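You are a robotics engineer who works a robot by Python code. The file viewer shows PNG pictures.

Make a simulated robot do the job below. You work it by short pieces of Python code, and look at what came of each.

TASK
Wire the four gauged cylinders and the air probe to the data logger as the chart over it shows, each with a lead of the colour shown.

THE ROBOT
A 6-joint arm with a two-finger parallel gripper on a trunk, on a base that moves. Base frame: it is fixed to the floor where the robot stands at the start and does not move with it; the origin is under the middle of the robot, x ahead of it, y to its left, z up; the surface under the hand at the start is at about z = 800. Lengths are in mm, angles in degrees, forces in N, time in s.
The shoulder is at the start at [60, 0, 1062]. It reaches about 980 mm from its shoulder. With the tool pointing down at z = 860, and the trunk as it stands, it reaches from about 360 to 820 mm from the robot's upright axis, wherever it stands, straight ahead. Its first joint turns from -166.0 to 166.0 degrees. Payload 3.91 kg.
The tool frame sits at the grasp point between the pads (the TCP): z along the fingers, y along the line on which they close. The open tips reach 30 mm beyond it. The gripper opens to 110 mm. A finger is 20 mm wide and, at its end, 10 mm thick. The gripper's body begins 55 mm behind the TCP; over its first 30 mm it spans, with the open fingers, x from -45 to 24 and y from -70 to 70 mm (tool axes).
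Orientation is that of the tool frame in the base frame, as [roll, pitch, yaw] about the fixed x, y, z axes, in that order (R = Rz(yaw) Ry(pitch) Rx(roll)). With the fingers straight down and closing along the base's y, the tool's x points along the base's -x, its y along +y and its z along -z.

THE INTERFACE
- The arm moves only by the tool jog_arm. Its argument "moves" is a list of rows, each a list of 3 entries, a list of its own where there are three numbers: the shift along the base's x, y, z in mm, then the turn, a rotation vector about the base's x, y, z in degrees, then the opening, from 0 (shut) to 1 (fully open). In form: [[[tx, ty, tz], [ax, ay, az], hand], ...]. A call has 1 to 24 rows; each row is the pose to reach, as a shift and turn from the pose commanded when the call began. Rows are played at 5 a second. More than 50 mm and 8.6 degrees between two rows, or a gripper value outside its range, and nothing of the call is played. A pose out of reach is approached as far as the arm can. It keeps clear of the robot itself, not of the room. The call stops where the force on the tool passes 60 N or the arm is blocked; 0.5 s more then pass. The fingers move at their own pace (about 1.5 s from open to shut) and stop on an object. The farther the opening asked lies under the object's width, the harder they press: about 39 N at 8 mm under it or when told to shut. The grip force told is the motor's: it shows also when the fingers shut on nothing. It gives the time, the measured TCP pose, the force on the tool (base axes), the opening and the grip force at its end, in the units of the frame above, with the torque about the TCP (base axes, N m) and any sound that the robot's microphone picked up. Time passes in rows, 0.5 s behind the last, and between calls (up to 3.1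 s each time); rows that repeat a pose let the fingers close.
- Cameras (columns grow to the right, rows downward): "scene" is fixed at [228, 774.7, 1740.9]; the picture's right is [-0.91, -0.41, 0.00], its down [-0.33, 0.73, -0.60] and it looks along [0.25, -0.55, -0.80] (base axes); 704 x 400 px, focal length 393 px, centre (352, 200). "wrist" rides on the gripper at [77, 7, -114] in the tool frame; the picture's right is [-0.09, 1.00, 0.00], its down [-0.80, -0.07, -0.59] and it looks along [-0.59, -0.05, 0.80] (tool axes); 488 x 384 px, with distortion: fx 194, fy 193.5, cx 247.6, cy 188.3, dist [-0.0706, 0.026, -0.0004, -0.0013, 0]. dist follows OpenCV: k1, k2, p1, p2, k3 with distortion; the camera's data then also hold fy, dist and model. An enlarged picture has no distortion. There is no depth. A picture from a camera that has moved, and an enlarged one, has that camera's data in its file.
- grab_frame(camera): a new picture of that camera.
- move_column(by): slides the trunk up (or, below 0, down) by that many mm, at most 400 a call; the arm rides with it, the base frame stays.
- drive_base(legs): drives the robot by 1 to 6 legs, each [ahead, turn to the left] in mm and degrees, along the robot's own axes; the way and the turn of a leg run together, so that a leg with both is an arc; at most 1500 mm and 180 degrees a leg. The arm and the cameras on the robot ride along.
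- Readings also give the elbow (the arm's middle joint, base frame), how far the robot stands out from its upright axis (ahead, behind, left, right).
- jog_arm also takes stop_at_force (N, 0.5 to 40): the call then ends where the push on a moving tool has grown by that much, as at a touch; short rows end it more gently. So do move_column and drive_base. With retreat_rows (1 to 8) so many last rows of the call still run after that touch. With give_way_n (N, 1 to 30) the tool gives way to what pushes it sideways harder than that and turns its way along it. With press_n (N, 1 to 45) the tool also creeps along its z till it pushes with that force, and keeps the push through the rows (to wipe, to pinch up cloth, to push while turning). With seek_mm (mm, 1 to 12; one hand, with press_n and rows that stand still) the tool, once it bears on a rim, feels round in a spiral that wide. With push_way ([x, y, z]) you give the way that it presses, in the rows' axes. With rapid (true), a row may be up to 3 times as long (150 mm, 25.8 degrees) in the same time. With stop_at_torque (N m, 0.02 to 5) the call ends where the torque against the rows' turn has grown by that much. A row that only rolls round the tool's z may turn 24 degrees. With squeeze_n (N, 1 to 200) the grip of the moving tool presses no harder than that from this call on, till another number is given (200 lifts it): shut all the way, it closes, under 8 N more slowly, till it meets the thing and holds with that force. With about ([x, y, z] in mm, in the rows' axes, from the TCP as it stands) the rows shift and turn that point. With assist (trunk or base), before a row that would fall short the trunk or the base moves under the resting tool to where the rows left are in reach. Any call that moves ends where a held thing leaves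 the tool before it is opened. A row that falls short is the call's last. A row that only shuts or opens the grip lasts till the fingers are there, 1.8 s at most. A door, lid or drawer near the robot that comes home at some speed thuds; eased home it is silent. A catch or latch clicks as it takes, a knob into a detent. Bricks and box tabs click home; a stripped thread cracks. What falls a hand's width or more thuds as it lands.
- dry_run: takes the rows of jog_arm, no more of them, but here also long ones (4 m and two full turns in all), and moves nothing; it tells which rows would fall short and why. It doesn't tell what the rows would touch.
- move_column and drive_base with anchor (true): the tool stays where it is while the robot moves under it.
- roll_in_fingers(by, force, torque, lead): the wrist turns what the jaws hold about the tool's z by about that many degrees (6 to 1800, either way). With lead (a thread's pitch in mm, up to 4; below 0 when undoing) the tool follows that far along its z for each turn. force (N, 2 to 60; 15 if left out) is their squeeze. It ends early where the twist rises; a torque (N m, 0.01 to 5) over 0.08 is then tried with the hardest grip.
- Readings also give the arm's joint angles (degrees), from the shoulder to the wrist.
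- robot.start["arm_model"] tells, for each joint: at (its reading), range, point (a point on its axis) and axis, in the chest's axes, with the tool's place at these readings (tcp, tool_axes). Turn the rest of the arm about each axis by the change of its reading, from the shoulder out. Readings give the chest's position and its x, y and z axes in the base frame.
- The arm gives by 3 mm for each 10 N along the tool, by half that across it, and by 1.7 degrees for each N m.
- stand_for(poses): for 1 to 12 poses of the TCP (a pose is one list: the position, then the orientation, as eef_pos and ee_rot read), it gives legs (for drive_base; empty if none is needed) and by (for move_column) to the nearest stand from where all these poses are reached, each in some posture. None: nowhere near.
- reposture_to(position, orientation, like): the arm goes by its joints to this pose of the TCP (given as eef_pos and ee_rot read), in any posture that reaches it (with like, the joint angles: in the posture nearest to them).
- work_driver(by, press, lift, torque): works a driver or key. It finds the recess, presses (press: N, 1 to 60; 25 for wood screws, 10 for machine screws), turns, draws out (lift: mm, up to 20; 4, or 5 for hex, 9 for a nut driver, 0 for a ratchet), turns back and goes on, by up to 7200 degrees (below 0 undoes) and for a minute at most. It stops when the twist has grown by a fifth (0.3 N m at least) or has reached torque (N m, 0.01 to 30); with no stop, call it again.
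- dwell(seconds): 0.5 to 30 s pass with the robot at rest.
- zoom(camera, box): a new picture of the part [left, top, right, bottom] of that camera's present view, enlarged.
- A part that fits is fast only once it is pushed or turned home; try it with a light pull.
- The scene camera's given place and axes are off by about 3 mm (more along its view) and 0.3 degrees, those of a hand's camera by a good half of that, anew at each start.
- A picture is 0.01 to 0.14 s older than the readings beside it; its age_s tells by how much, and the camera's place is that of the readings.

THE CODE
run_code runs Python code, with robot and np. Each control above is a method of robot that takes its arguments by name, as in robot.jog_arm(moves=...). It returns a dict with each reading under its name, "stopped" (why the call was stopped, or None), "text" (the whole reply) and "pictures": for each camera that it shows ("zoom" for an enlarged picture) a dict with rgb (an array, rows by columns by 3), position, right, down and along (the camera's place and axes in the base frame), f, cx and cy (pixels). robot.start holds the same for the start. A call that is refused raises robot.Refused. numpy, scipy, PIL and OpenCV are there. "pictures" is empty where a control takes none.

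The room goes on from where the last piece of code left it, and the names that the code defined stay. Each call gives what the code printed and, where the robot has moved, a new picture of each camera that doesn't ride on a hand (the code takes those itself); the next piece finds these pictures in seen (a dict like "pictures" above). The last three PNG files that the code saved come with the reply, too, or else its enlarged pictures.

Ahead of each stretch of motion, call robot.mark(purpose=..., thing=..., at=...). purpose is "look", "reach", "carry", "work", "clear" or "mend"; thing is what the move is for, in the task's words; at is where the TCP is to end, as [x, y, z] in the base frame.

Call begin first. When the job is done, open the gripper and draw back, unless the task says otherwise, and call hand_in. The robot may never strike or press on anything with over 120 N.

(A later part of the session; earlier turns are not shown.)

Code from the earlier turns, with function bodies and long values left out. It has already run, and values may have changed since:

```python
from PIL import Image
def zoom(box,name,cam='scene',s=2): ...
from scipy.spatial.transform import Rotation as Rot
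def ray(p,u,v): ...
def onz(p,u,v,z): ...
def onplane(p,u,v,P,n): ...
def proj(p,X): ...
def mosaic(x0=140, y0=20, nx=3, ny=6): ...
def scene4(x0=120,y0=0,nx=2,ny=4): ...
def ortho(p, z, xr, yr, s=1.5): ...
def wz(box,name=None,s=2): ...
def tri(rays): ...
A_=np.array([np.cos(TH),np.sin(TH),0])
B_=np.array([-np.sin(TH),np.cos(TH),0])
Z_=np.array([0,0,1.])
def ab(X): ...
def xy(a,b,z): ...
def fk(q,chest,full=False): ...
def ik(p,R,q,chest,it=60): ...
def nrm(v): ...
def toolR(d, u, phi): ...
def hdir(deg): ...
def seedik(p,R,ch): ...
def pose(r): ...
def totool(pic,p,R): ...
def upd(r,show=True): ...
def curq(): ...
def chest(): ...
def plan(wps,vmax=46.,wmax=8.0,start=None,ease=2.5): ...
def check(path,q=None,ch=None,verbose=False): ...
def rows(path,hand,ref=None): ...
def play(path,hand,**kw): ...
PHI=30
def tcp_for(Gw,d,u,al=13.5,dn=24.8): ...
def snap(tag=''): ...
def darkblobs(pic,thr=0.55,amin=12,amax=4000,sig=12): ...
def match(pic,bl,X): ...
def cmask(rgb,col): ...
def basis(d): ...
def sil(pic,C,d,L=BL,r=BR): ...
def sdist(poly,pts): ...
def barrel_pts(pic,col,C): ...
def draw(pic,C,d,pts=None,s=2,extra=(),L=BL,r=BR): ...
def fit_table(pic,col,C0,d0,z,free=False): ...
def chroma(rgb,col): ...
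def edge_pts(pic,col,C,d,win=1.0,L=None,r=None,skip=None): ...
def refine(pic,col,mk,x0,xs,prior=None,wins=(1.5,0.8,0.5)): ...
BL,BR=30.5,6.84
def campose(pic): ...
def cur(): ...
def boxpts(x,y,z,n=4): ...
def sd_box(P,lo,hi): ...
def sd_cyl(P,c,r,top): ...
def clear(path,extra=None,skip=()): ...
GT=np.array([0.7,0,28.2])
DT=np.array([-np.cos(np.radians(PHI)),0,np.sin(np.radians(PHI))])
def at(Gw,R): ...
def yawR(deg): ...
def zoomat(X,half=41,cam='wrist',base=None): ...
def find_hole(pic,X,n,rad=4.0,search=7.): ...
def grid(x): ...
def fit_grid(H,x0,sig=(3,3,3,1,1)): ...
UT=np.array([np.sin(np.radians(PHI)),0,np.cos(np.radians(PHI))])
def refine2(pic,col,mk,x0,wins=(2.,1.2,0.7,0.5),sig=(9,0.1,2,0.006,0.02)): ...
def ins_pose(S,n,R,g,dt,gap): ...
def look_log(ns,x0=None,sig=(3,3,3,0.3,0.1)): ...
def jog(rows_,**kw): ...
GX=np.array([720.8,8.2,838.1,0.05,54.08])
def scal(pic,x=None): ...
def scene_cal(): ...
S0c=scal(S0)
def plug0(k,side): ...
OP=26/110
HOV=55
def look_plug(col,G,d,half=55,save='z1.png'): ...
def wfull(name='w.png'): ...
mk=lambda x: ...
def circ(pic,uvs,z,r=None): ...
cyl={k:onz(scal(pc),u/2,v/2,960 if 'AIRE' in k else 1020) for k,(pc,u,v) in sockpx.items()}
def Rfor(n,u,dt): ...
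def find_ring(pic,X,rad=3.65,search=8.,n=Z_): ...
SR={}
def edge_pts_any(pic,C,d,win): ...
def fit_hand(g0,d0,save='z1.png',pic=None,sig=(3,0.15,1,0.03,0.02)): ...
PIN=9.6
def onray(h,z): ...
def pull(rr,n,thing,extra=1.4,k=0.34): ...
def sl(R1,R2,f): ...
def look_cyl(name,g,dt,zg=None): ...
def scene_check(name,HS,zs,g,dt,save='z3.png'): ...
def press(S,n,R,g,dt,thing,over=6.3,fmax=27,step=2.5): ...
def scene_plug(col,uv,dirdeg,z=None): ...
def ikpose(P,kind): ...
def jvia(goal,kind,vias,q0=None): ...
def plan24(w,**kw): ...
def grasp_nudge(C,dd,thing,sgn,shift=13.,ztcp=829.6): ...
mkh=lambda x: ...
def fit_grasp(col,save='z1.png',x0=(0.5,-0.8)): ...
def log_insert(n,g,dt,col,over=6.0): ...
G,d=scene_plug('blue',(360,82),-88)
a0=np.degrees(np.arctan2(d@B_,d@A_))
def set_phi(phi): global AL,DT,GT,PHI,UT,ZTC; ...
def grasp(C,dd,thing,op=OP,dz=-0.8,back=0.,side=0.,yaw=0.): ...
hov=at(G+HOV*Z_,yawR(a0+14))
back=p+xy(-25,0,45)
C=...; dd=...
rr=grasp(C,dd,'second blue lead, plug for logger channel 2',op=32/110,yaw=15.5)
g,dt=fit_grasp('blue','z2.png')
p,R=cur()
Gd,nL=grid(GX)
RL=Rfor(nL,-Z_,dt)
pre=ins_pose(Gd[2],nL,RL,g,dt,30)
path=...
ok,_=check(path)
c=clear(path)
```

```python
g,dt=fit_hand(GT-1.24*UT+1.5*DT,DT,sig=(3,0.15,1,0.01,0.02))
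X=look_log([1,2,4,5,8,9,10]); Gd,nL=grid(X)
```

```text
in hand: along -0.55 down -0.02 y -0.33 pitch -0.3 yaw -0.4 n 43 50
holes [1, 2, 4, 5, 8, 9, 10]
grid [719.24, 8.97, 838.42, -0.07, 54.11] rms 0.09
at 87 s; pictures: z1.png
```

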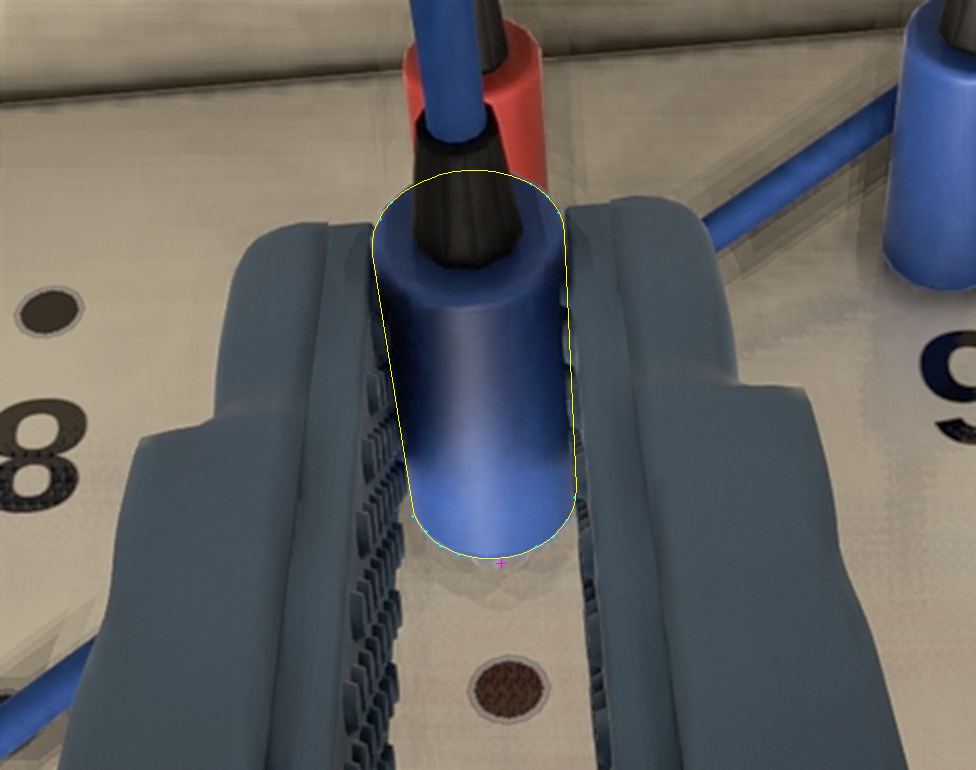

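```python
RL=Rfor(nL,-Z_,dt)
rr=press(Gd[2],nL,RL,g,dt,'press blue plug into logger channel 2',over=7.0,step=2.0)
if rr['snap'] and not rr['stopped']: r2=pull(rr,nL,'the plug in logger channel 2',extra=1.4,k=0.33)
zoom([270,145,346,188],'z3.png')
G,d=scene_plug('blue',(333,253),95)
zoom([303,235,363,269],'z2.png')
```

```text
gap 34.4 lat [-0.  -1.1 -2.3] turn [0.1 0.3 0.4]
t 90.9 ab [694.9 -42.9 916.3] F [-12.4   2.8   1.4] w 12.4 g 38.9 q [-12.2, 31.3, 0.0, 91.2, 2.1, 38.4, -4.9] stop None
    joints allow a turn about the tool's z of: [170.0, -160.0] | heard: snap
at [ 2.6 -0.7  0.3] snap True k 0.36
t 91.5 ab [694.7 -42.9 916.1] F [-2.1  2.6  1.1] w 12.4 g 39.1 q [-12.2, 30.9, 0.0, 91.9, 2.2, 37.5, -5.0] stop None
    joints allow a turn about the tool's z of: [170.0, -160.0]
pull force -2.1
z3.png {'f': 3640.4, 'cx': 759.6, 'cy': 510.3} (400, 704, 3)
scene plug [562.1 183.1 807.3] dir 97 e 0.30
z2.png {'f': 4611.2, 'cx': 574.9, 'cy': -410.1} (400, 704, 3)
at 92 s; pictures: scene, z3.png, z2.png
```

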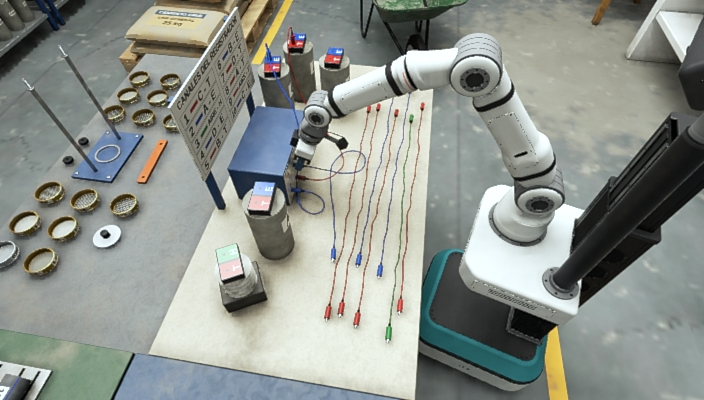

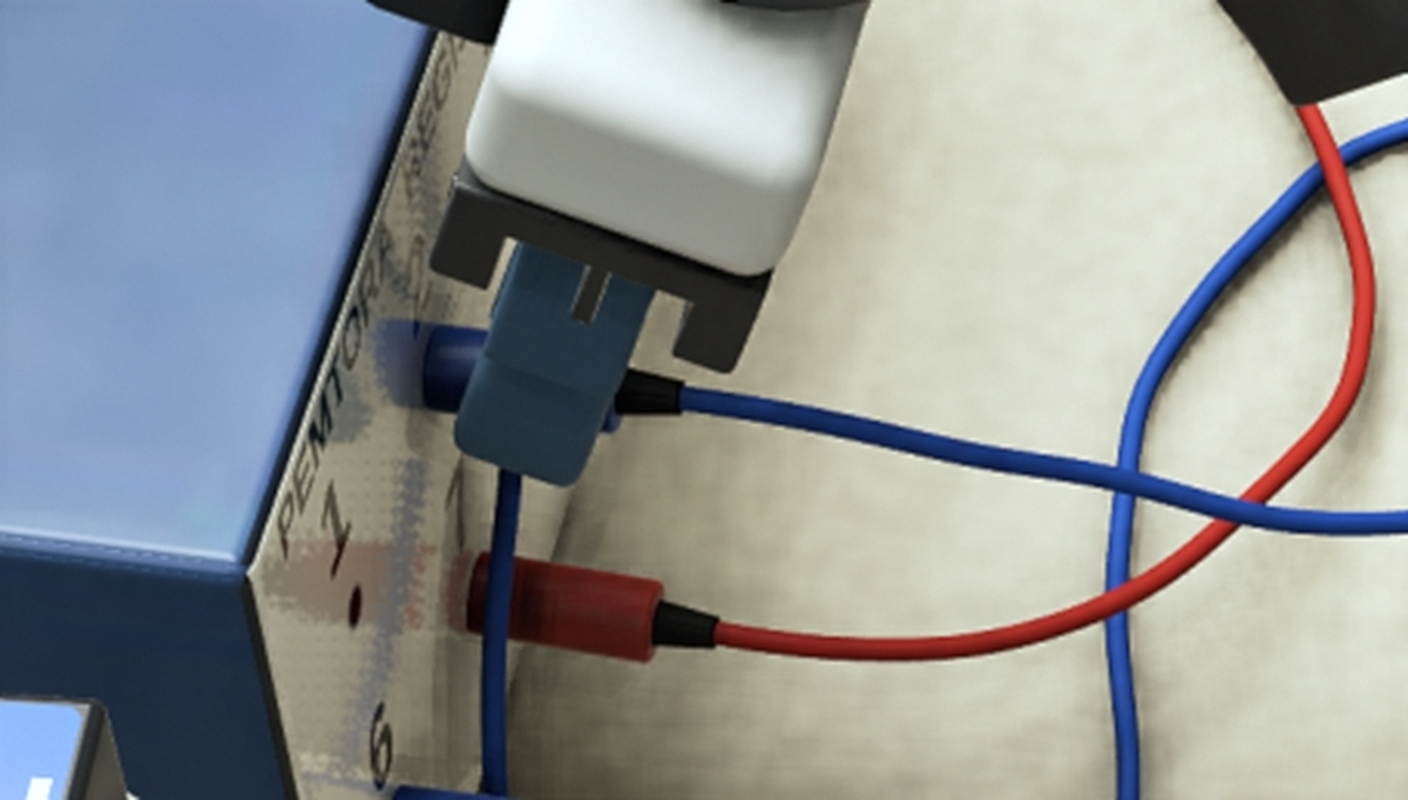

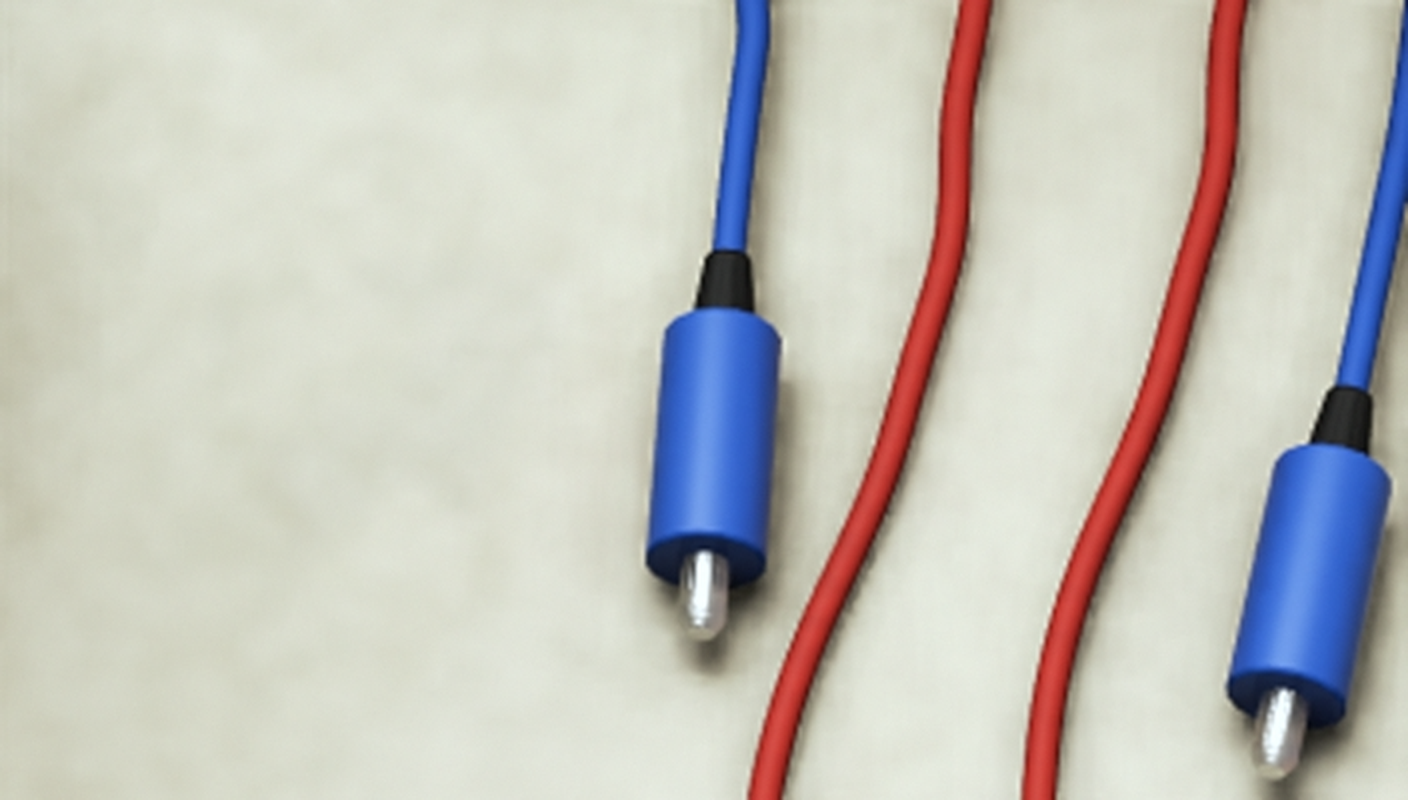

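```python
r2=jog([(-1.7*nL,0)])
def pull(rr,n,thing,extra=2.2,k=0.34):
    F=-np.array(rr['contact_force'])@n; back=F*k+extra
    robot.mark(purpose='work',thing='light pull on '+thing,at=cur()[0].tolist())
    r2=jog([(-0.6*back*n,0),(-back*n,0)]); r2['pull']=float(np.array(r2['contact_force'])@n); print('pull force %.1f'%r2['pull']); return r2
if np.array(r2['contact_force'])@nL>1:
    set_phi(30)
    p,R=cur(); hov=at(G+HOV*Z_+3*A_,toolR(d,-Z_,PHI)); back=p+xy(-18,0,42)
    path=plan([(back,R),at(xy(610,70,935),yawR(45)),at(xy(568,165,885),yawR(88)),hov])
    ok,_=check(path); c=clear(path[2:])
    if ok and c>12:
        robot.mark(purpose='clear',thing='plug in logger channel 2',at=back.tolist())
        jog([((0,0,0),24/110)])
        robot.mark(purpose='reach',thing='second blue lead, free plug for cylinder A socket E',at=at(G,hov[1])[0].tolist())
        play(path,24/110); wfull(); C,dd=look_plug('blue',G,d)
```

```text
t 91.9 ab [694.5 -42.8 915.9] F [1.6 0.9 0.3] w 12.4 g 39.4 q [-12.2, 30.7, 0.0, 92.2, 2.2, 37.1, -4.9] stop None
    joints allow a turn about the tool's z of: [170.0, -160.0]
rows 16 qmin [ -24.2   16.4   92.2    2.    33.6 -113.3] qmax [-12.2  30.7 110.5  40.6  53.5  -4.6] max step [ 1.5  4.1  6.7  6.6  3.8 12.1] err 0.0
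clear [(44, ('fing', 'logger'), 0), (67, ('body', 'A'), 13), (91, ('wrist', 'A'), 13), (93, ('fing', 'A'), 8), (97, ('body', 'logger'), 0)]
t 92.9 ab [695.1 -43.4 916.4] F [ 0.2 -0.3 -0.3] w 23.4 g 0.0 q [-12.3, 30.8, 0.0, 92.0, 1.9, 37.7, -4.6] stop None
    mean force: [0.8, 0.4, 0.09] | joints allow a turn about the tool's z of: [170.0, -160.0]
t 96.6 ab [565.6 167.9 887.2] F [0.4 0.1 0.1] w 23.4 g 0.0 q [-24.1, 29.1, 0.0, 103.4, 38.6, 53.3, -113.6] stop None
    joints allow a turn about the tool's z of: [280.0, -50.0]
plug [562.5 180.3 807.3] moved [ 0.4 -2.8  0. ] dir 97.3 e 0.052 141
at 97 s; pictures: scene, w.png, z1.png
```

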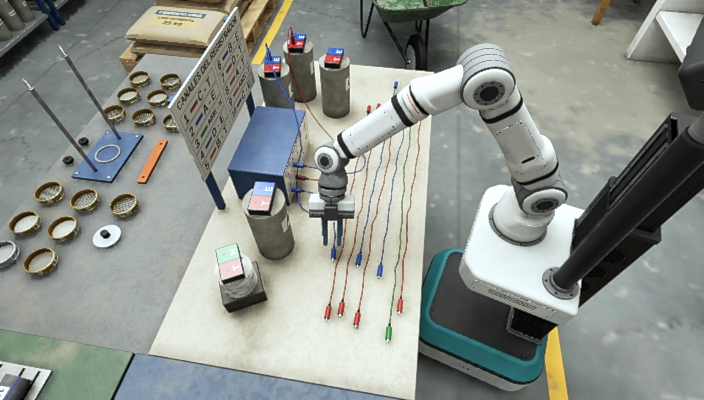

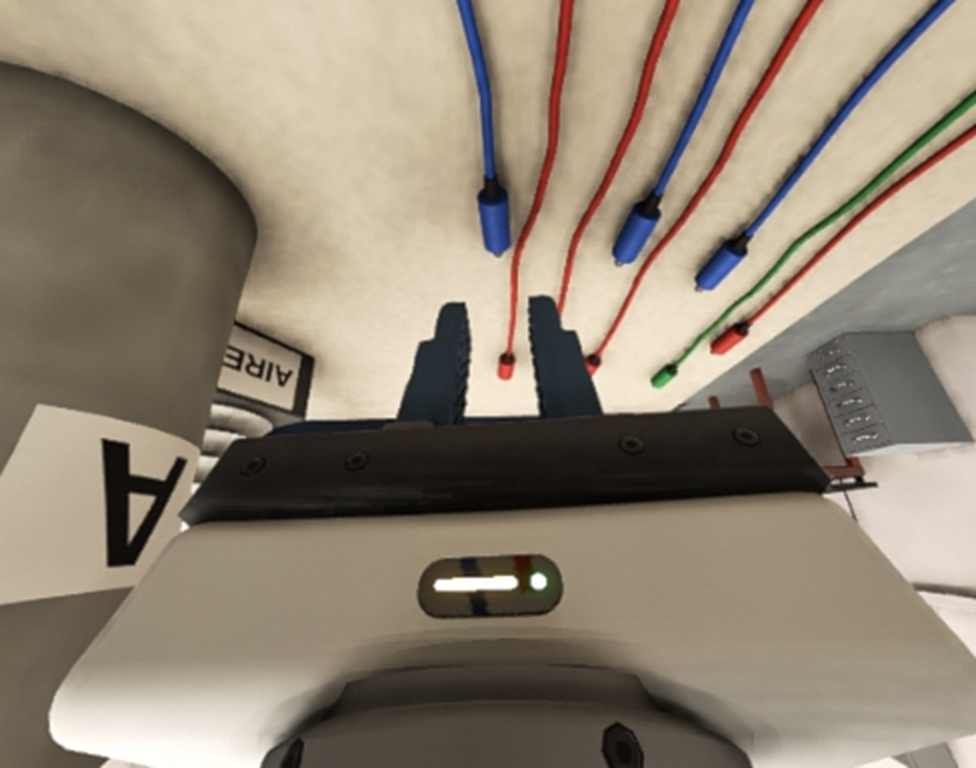

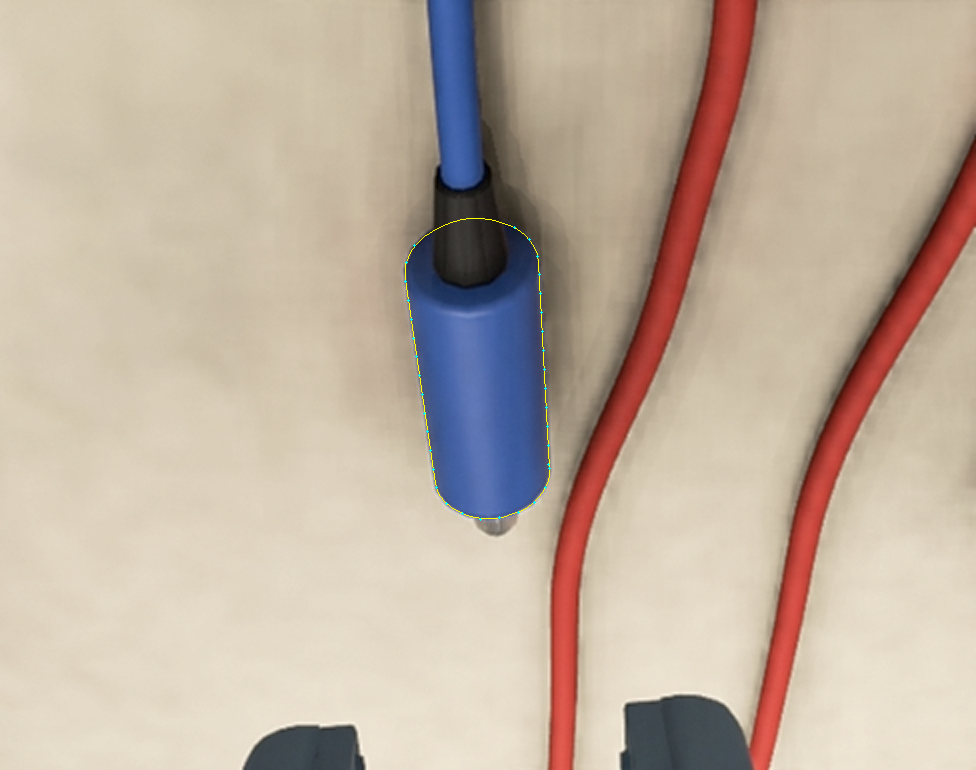

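```python
rr=grasp(C,dd,'second blue lead, free plug for cylinder A socket E',op=24/110,side=-4.2)
def fit_grasp(rr,save='z2.png'):
    p,R=cur(); F=rr['contact_force'][2]
    dn=-1.24 if (1.2<F<7 and p[2]<ZTC+1.5) else float(np.clip(-1.24+0.6*(p[2]-ZTC)+0.2,-1.24,2)); print('F %.1f h %.1f dn %.2f'%(F,p[2]-ZTC,dn))
    g,dt=fit_hand(GT+dn*UT+0.8*DT,DT,sig=(4,0.3,1,0.004,0.02),save=save); return g,dt
g,dt=fit_grasp(rr)
p,R=cur(); AZ=-22
Rg=Rfor(-Z_,hdir(AZ),dt); pre=ins_pose(cyl['A-E']+2*Z_,-Z_,Rg,g,dt,26)
w=[(p+xy(2,-8,40),R)]+jvia(pre,'cL',[(xy(590,150,980),0.3),(xy(650,155,1085),0.72),(pre[0]+xy(-14,2,18),0.97)])
path,kw=plan24(w); ok,_=check(path); c=clear(path[1:],extra=np.array([g+dt*25,g+dt*15]))
if ok and c>12 and (g-GT)@DT>-3 and 12<rr['width']<13.2:
    robot.mark(purpose='carry',thing='blue lead to cylinder A socket E',at=pre[0].tolist())
    play(path,0,**kw); wfull(); g,dt=fit_hand(g,dt,sig=(3,0.1,1,0.02,0.02)); HS=look_cyl('A-E',g,dt)
    if 'A-E' in HS: scene_check('A-E',HS,(1020.5,1022,1023.5),g,dt)
```

```text
clear [(65, ('body', 'table'), 0), (66, ('body', 'A'), 0), (66, ('cam', 'table'), 0), (91, ('wrist', 'A'), 0), (98, ('box', 'table'), 0)]
t 98.8 ab [568.9 168.  830.4] F [-1.5 -1.   5.7] w 12.1 g 38.9 q [-23.9, 34.7, 0.0, 104.1, 42.1, 48.8, -119.1] stop None
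    joints allow a turn about the tool's z of: [290.0, -50.0]
grasp off [-0.8  1.2  1. ]
F 5.7 h 0.2 dn -1.24
in hand: along -0.76 down 0.11 y -0.21 pitch 0.0 yaw 0.2 n 52 58
wmax 8.0
rows 17 qmin [ -42.5   21.    82.7  -72.6   42.7 -119.1] qmax [-23.   34.7 104.3  42.1  66.3 -83.5] max step [ 2.   2.8  3.9 10.5  4.6  5.3] err 0.0
clear [(18, ('plug', 'A'), 15), (34, ('fing', 'A'), 15), (47, ('body', 'A'), 4), (68, ('box', 'A'), 15), (82, ('wrist', 'A'), 2)]
t 102.7 ab [ 714.2  162.6 1074.6] F [-0.3 -0.3 -0.5] w 12.1 g 38.8 q [-41.4, 24.1, 0.0, 91.5, -72.4, 42.3, -83.8] stop None
    joints allow a turn about the tool's z of: [250.0, -90.0]
in hand: along -0.32 down -0.01 y 0.09 pitch -0.9 yaw -0.3 n 54 56
A-E [ 735.5  152.4 1020. ] r 3.62 inl 1.0 con 24 tri [ 736.4  152.1 1017.7] [0.1, 0.1]
A-T [ 800.5  164.9 1020. ] r 82.37 inl 0 con 2 tri [ 754.2  180.1 1033.5] [30.5, 30.5]
scene ring A-E 0
1020.5 pin-socket [-0.  -1.  15.7]
1022 pin-socket [ 0.6 -1.2 14.2]
1023.5 pin-socket [ 1.3 -1.4 12.7]
at 103 s; pictures: scene, w.png, z1.png, z3.png
```

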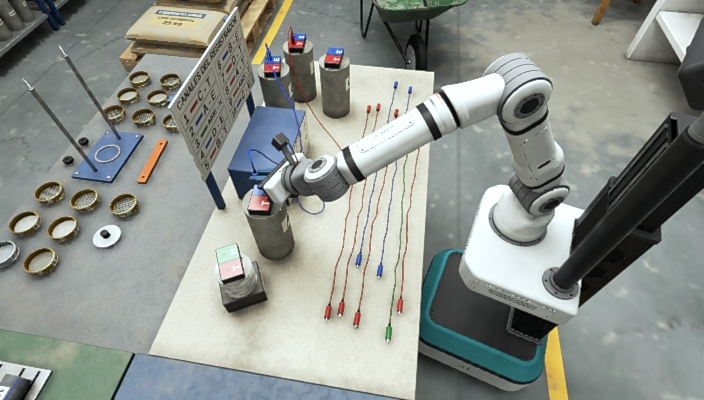

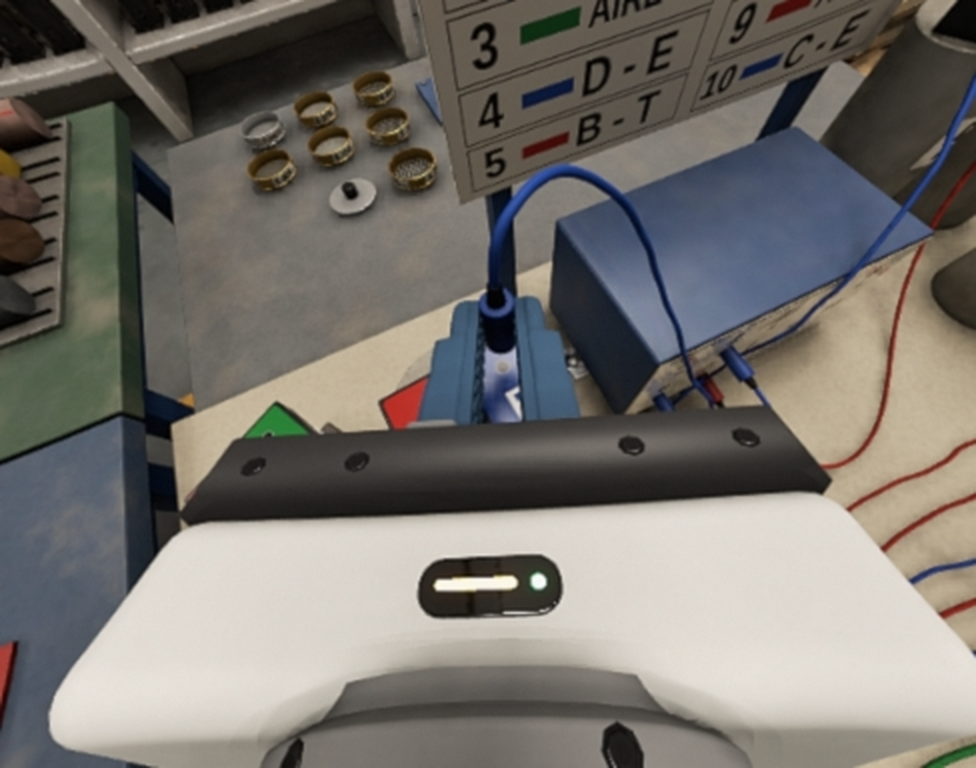

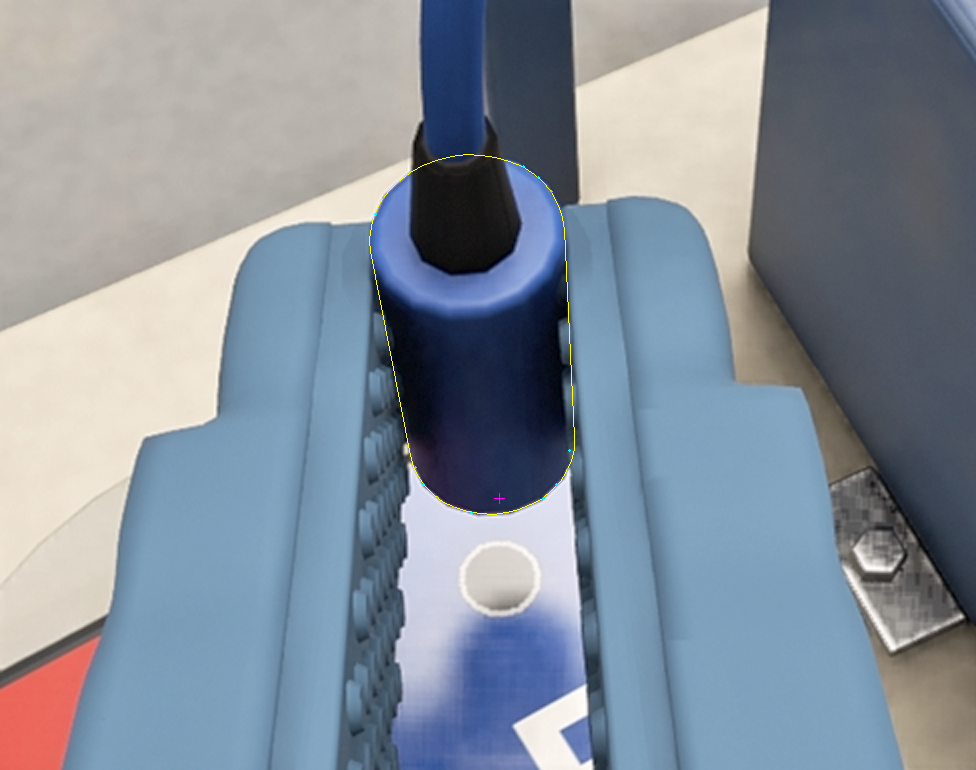

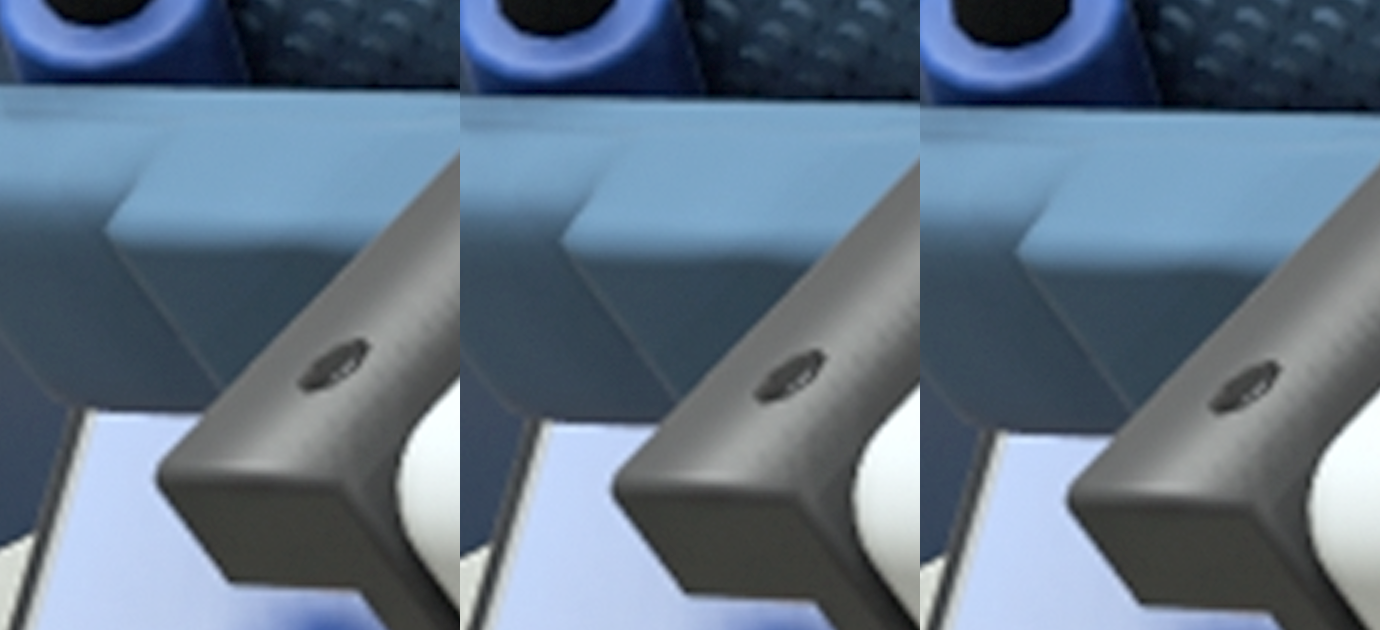

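```python
SR0=dict(SR)
for k in SR:
    h=find_ring(S0c,onray({'ray':SR0[k]},cyl[k][2]),search=4); print(k,round(h['inl'],2),round(h['r'],2),ab(h['P']-onray({'ray':SR0[k]},cyl[k][2])))
    if h['inl']>0.8 and np.linalg.norm(h['P']-onray({'ray':SR0[k]},cyl[k][2]))<1.5: SR[k]=h['ray']
def scene_check(name,HS,zs,g,dt,save='z3.png'):
    p,R=cur(); Cw=p+R@g; dw=R@dt; uv=proj(scal(seen['scene']),Cw)[0]
    z=scal(robot.zoom(camera='scene',box=[int(uv[0]-30),int(uv[1]-17),int(uv[0]+30),int(uv[1]+17)])['pictures']['zoom']); ims=[]
    Sp=onray({'ray':SR[name]},cyl[name][2])
    for zz in zs:
        S=onray(HS[name],zz); off=proj(z,Sp)[0]-proj(z,S)[0]; z2=dict(z,cx=z['cx']+off[0],cy=z['cy']+off[1])
        im=draw(z2,Cw,dw,extra=[S,Cw+dw*(BL/2+PIN)],s=3); u,v=(proj(z,Cw+5*dw)[0]*3).astype(int)
        im=np.pad(im,((400,400),(400,400),(0,0))); ims.append(im[v+400-340:v+400+340,u+400-230:u+400+230]); print(zz,'pin-socket',ab(Cw+dw*(BL/2+PIN)-S))
    Image.fromarray(np.hstack(ims)).save(save)
scene_check('A-E',HS,(1018,1020,1022),g,dt)
```

```text
B-E 0.92 3.67 [ 0.2 -0.2  0. ]
B-T 0.87 3.67 [ 0.1 -0.2  0. ]
D-E 0.63 3.69 [-0.   0.1  0. ]
D-T 0.85 3.64 [ 0.2 -0.1  0. ]
C-E 0.92 3.71 [ 0.2 -0.3  0. ]
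C-T 1.0 3.7 [ 0.1 -0.3  0. ]
A-E 1.0 3.62 [-0.  0.  0.]
A-T 1.0 3.64 [ 0.2 -0.2  0. ]
AIRE-H 1.0 3.61 [-0.2  0.   0. ]
AIRE-T 1.0 3.61 [-0.3  0.1  0. ]
1018 pin-socket [-1.1 -0.7 18.2]
1020 pin-socket [-0.2 -0.9 16.2]
1022 pin-socket [ 0.6 -1.2 14.2]
at 103 s; pictures: z3.png
```

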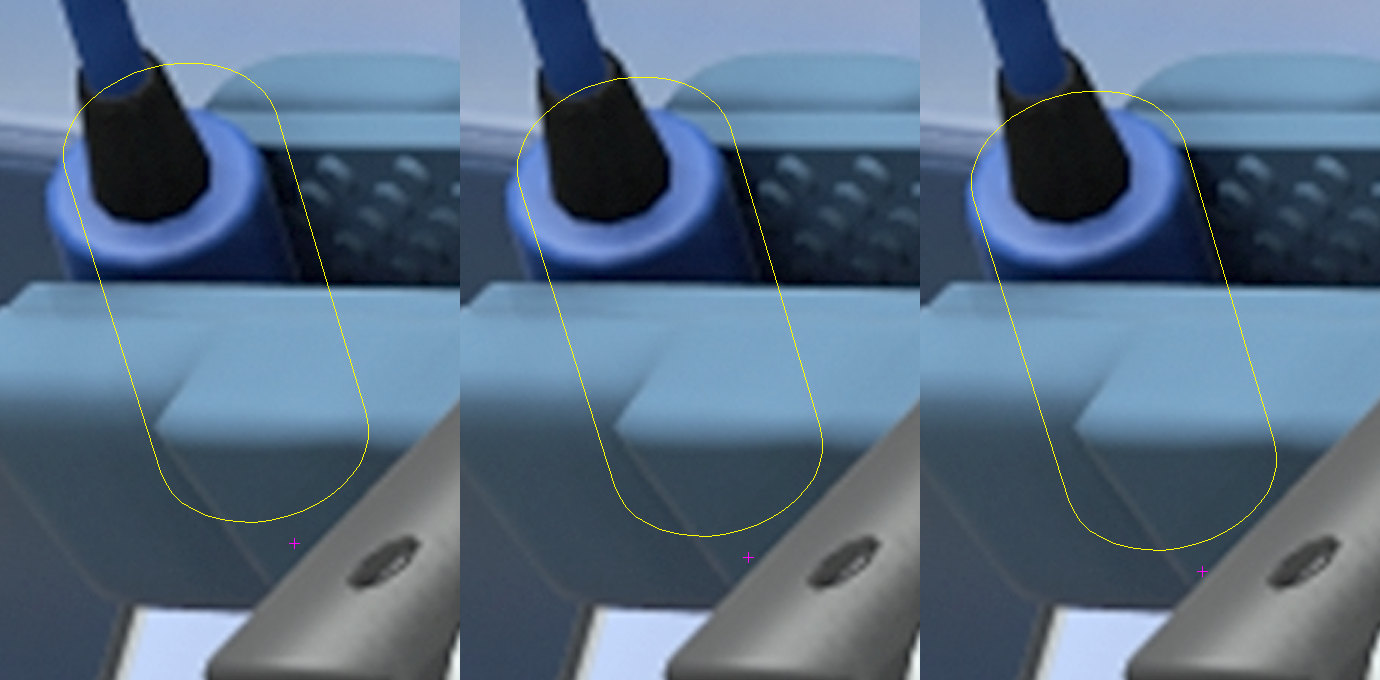

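```python
Rg=Rfor(-Z_,hdir(AZ),dt)
rr=press(onray(HS['A-E'],1023.1),-Z_,Rg,g,dt,'press blue plug into cylinder A socket E',over=13.5)
if rr['snap'] and not rr['stopped']: r2=pull(rr,-Z_,'the plug in cylinder A socket E',extra=3,k=rr['k'])
zoom([230,90,450,350],'z3.png')
```

```text
gap 23.1 lat [-1.7  1.9  0. ] turn [-0.4 -1.  -0.2]
t 105.7 ab [ 712.1  163.3 1050.2] F [ 2.9 -0.1 21.2] w 12.1 g 38.8 q [-42.1, 25.7, 0.0, 94.6, -80.8, 42.7, -74.1] stop None
    joints allow a turn about the tool's z of: [240.0, -90.0] | heard: snap
at [-1.5  1.9 -0.8] snap True k 0.60
t 106.4 ab [ 712.5  163.2 1052.6] F [-2.6 -0.5 -4.3] w 12.1 g 39.4 q [-41.9, 25.5, 0.0, 93.5, -76.8, 42.7, -78.3] stop None
    joints allow a turn about the tool's z of: [250.0, -90.0]
pull force 4.3
z3.png {'f': 604.6, 'cx': 370.5, 'cy': 169.2} (400, 704, 3)
at 106 s; pictures: scene, z3.png
```

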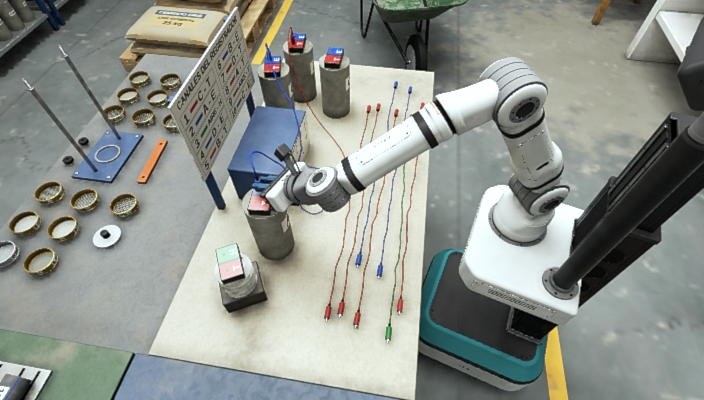

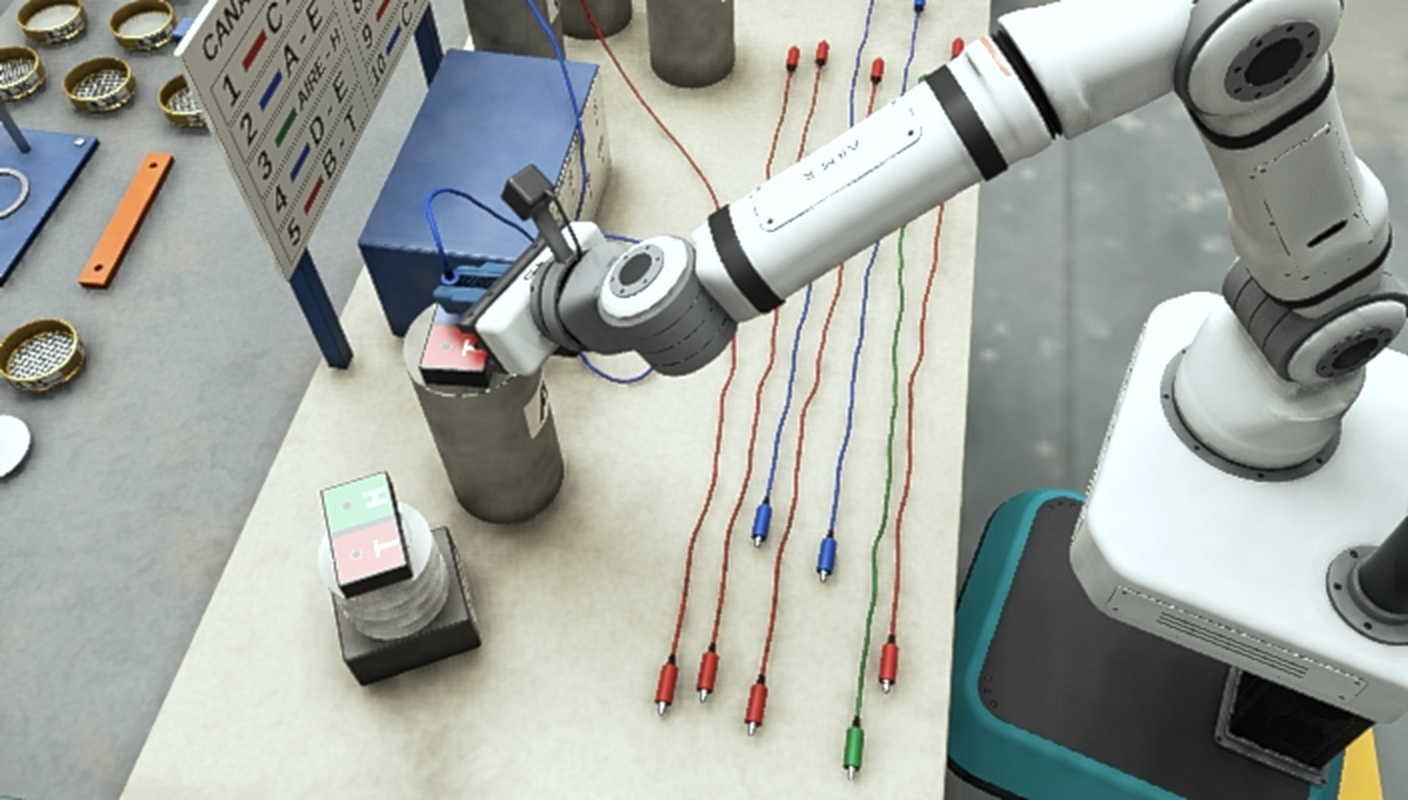

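```python
G,d=scene_plug('red',(328,312),92)
p,R=cur(); hov=at(G+HOV*Z_+2*A_,toolR(d,-Z_,PHI)); back=p-45*R[:,2]
w=[(back,R)]+jvia(hov,'L',[(xy(600,235,1055),0.35),(xy(550,305,960),0.8)])
path,kw=plan24(w); ok,_=check(path); c=clear(path[2:])
if ok and c>12:
    robot.mark(purpose='clear',thing='plug in cylinder A socket E',at=back.tolist())
    jog([((0,0,0),24/110)])
    robot.mark(purpose='reach',thing='red lead, plug for cylinder A socket T',at=at(G,hov[1])[0].tolist())
    play(path,24/110,**kw); wfull(); C,dd=look_plug('red',G,d); zoom([230,90,420,250],'z3.png')
```

```text
scene plug [544.5 345.6 807.3] dir 90 e 0.27
wmax 8.0
rows 17 qmin [-48.9  19.   87.9 -76.8  42.7 -92.9] qmax [-41.7  31.4  99.1  41.1  59.4 -78.2] max step [ 2.9  3.1  2.5 10.1  3.5  3.3] err 0.0
clear [(36, ('fing', 'A'), 0), (101, ('wrist', 'A'), 14), (108, ('body', 'A'), 14), (109, ('cam', 'A'), 10), (115, ('body', 'air'), 14)]
t 107.3 ab [ 712.7  163.3 1052.6] F [-1.1  0.8 -0.4] w 24.3 g 0.0 q [-41.9, 25.6, 0.0, 93.4, -76.6, 42.6, -78.4] stop None
    mean force: [-0.1, -0.11, -0.39] | joints allow a turn about the tool's z of: [250.0, -90.0]
t 111.2 ab [546.8 334.7 890.2] F [0.2 0.4 0.2] w 24.3 g 0.0 q [-42.3, 31.2, 0.0, 98.7, 39.9, 42.9, -91.2] stop None
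    joints allow a turn about the tool's z of: [260.0, -80.0]
plug [543.3 342.2 807.3] moved [-1.1 -3.4  0. ] dir 90.2 e 0.070 141
z3.png {'f': 982.5, 'cx': 419.5, 'cy': 275.0} (400, 704, 3)
at 111 s; pictures: scene, w.png, z1.png, z3.png
```

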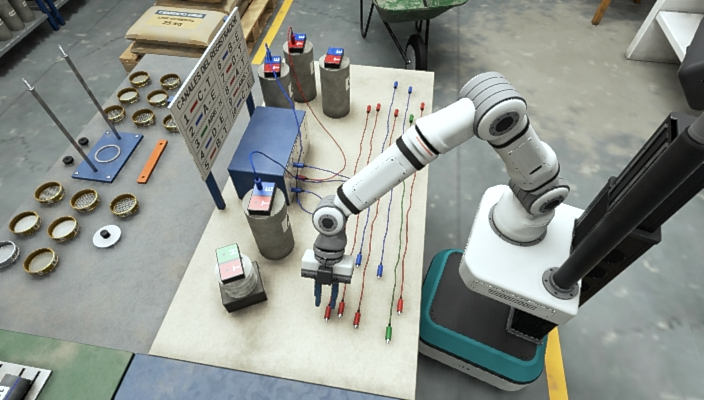

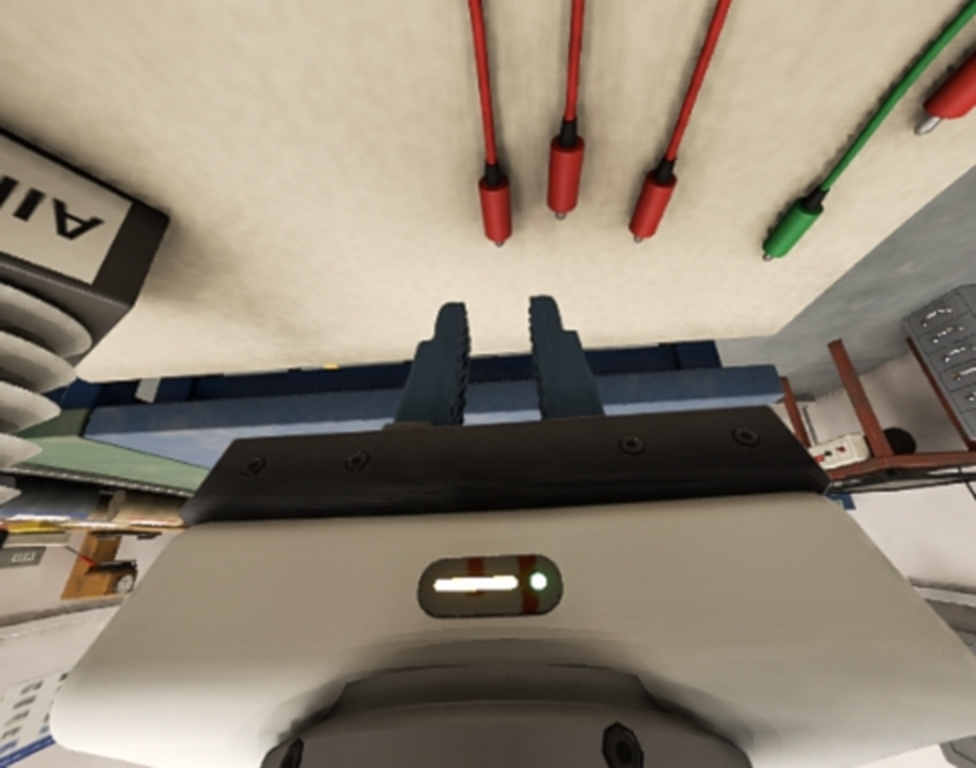

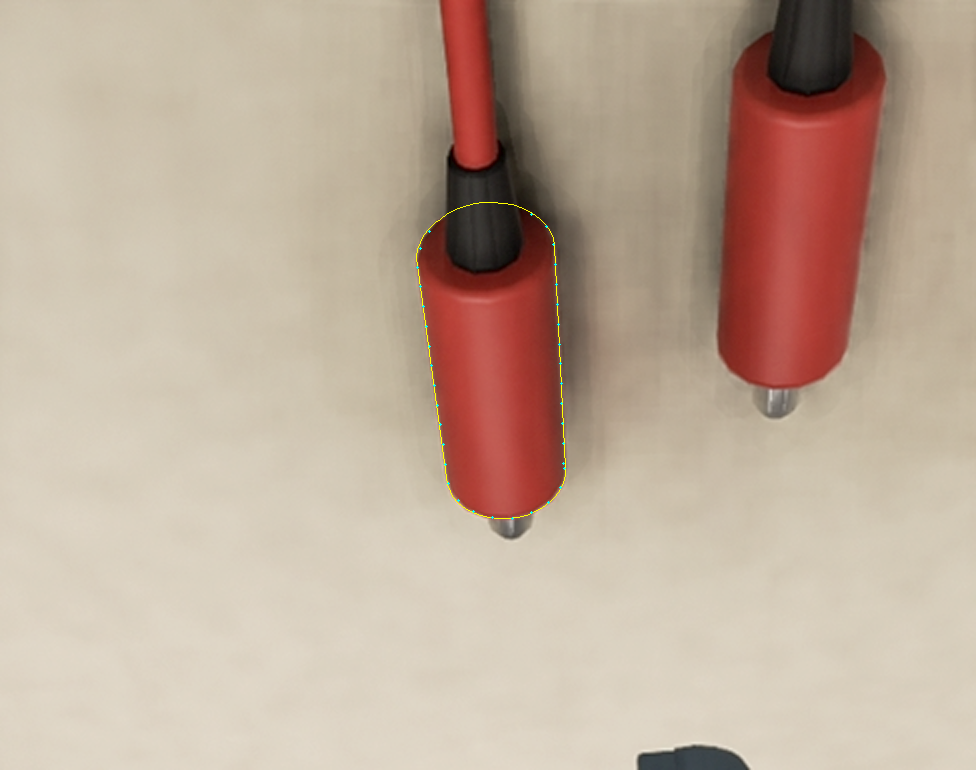

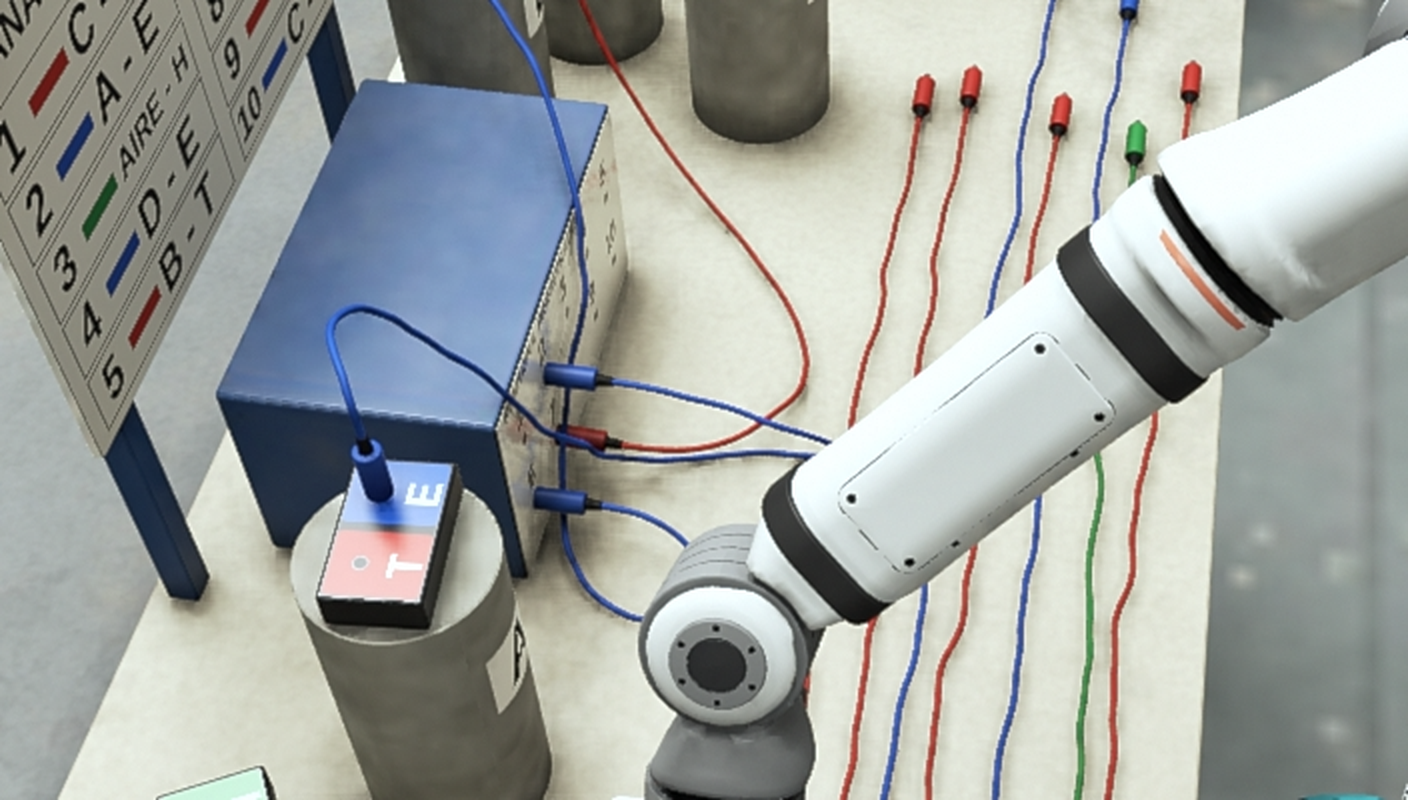

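```python
rr=grasp(C,dd,'red lead, plug for cylinder A socket T',op=24/110,side=-2,dz=-0.5)
g,dt=fit_grasp(rr)
p,R=cur(); AZ=-18
Rg=Rfor(-Z_,hdir(AZ),dt); pre=ins_pose(cyl['A-T']+2*Z_,-Z_,Rg,g,dt,26)
w=[(p+xy(3,-10,40),R)]+jvia(pre,'cL',[(xy(575,280,975),0.3),(xy(640,232,1085),0.72),(pre[0]+xy(-14,5,18),0.97)])
path,kw=plan24(w); ok,_=check(path); c=clear(path[1:],extra=np.array([g+dt*25,g+dt*15]))
if ok and c>12 and (g-GT)@DT>-3 and 11.8<rr['width']<13.2:
    robot.mark(purpose='carry',thing='red lead to cylinder A socket T',at=pre[0].tolist())
    play(path,0,**kw); wfull(); g,dt=fit_hand(g,dt,sig=(3,0.1,1,0.02,0.02)); HS=look_cyl('A-T',g,dt)
    if 'A-T' in HS: scene_check('A-T',HS,(1020,1022,1024),g,dt)
```

```text
clear [(66, ('body', 'table'), 0), (66, ('cam', 'table'), 0), (95, ('wrist', 'A'), 0), (98, ('box', 'table'), 0), (100, ('body', 'air'), 0)]
t 113.3 ab [547.2 327.2 831.9] F [-1.   0.5  1.1] w 12.6 g 38.8 q [-41.3, 36.1, 0.0, 101.2, 46.7, 38.1, -100.6] stop None
    joints allow a turn about the tool's z of: [270.0, -70.0]
grasp off [ 1.3 -1.9 -0. ]
F 1.1 h -0.5 dn -1.24
in hand: along 2.10 down -0.03 y -0.08 pitch 0.0 yaw -0.5 n 52 55
wmax 8.0
rows 18 qmin [ -46.4   21.8   82.3  -71.6   38.1 -100.6] qmax [-39.7  36.1 101.5  46.7  59.2 -85.9] max step [ 0.9  2.8  2.9 10.2  4.2  4.2] err 0.0
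clear [(18, ('plug', 'A'), 16), (37, ('fing', 'A'), 16), (81, ('body', 'A'), 16), (81, ('cam', 'A'), 4), (83, ('box', 'A'), 16)]
t 117.5 ab [ 708.8  203.8 1080.6] F [-0.2  0.7 -0.5] w 12.6 g 39.1 q [-44.9, 25.1, 0.0, 89.2, -71.3, 43.1, -86.6] stop None
    joints allow a turn about the tool's z of: [260.0, -80.0]
in hand: along 0.02 down -0.01 y 0.03 pitch -0.4 yaw 0.3 n 54 55
A-E [ 735.8  155.9 1020. ] r 3.75 inl 0.22 con 6 tri [ 733.3  157.6 1025. ] [0.1, 0.1]
A-T [ 731.   194.3 1020. ] r 3.62 inl 1.0 con 26 tri [ 732.7  193.8 1016.9] [0.2, 0.2]
1020 pin-socket [-1.   1.  18.9]
1022 pin-socket [-0.1  0.7 16.9]
1024 pin-socket [ 0.7  0.5 14.9]
at 118 s; pictures: scene, w.png, z1.png, z3.png
```

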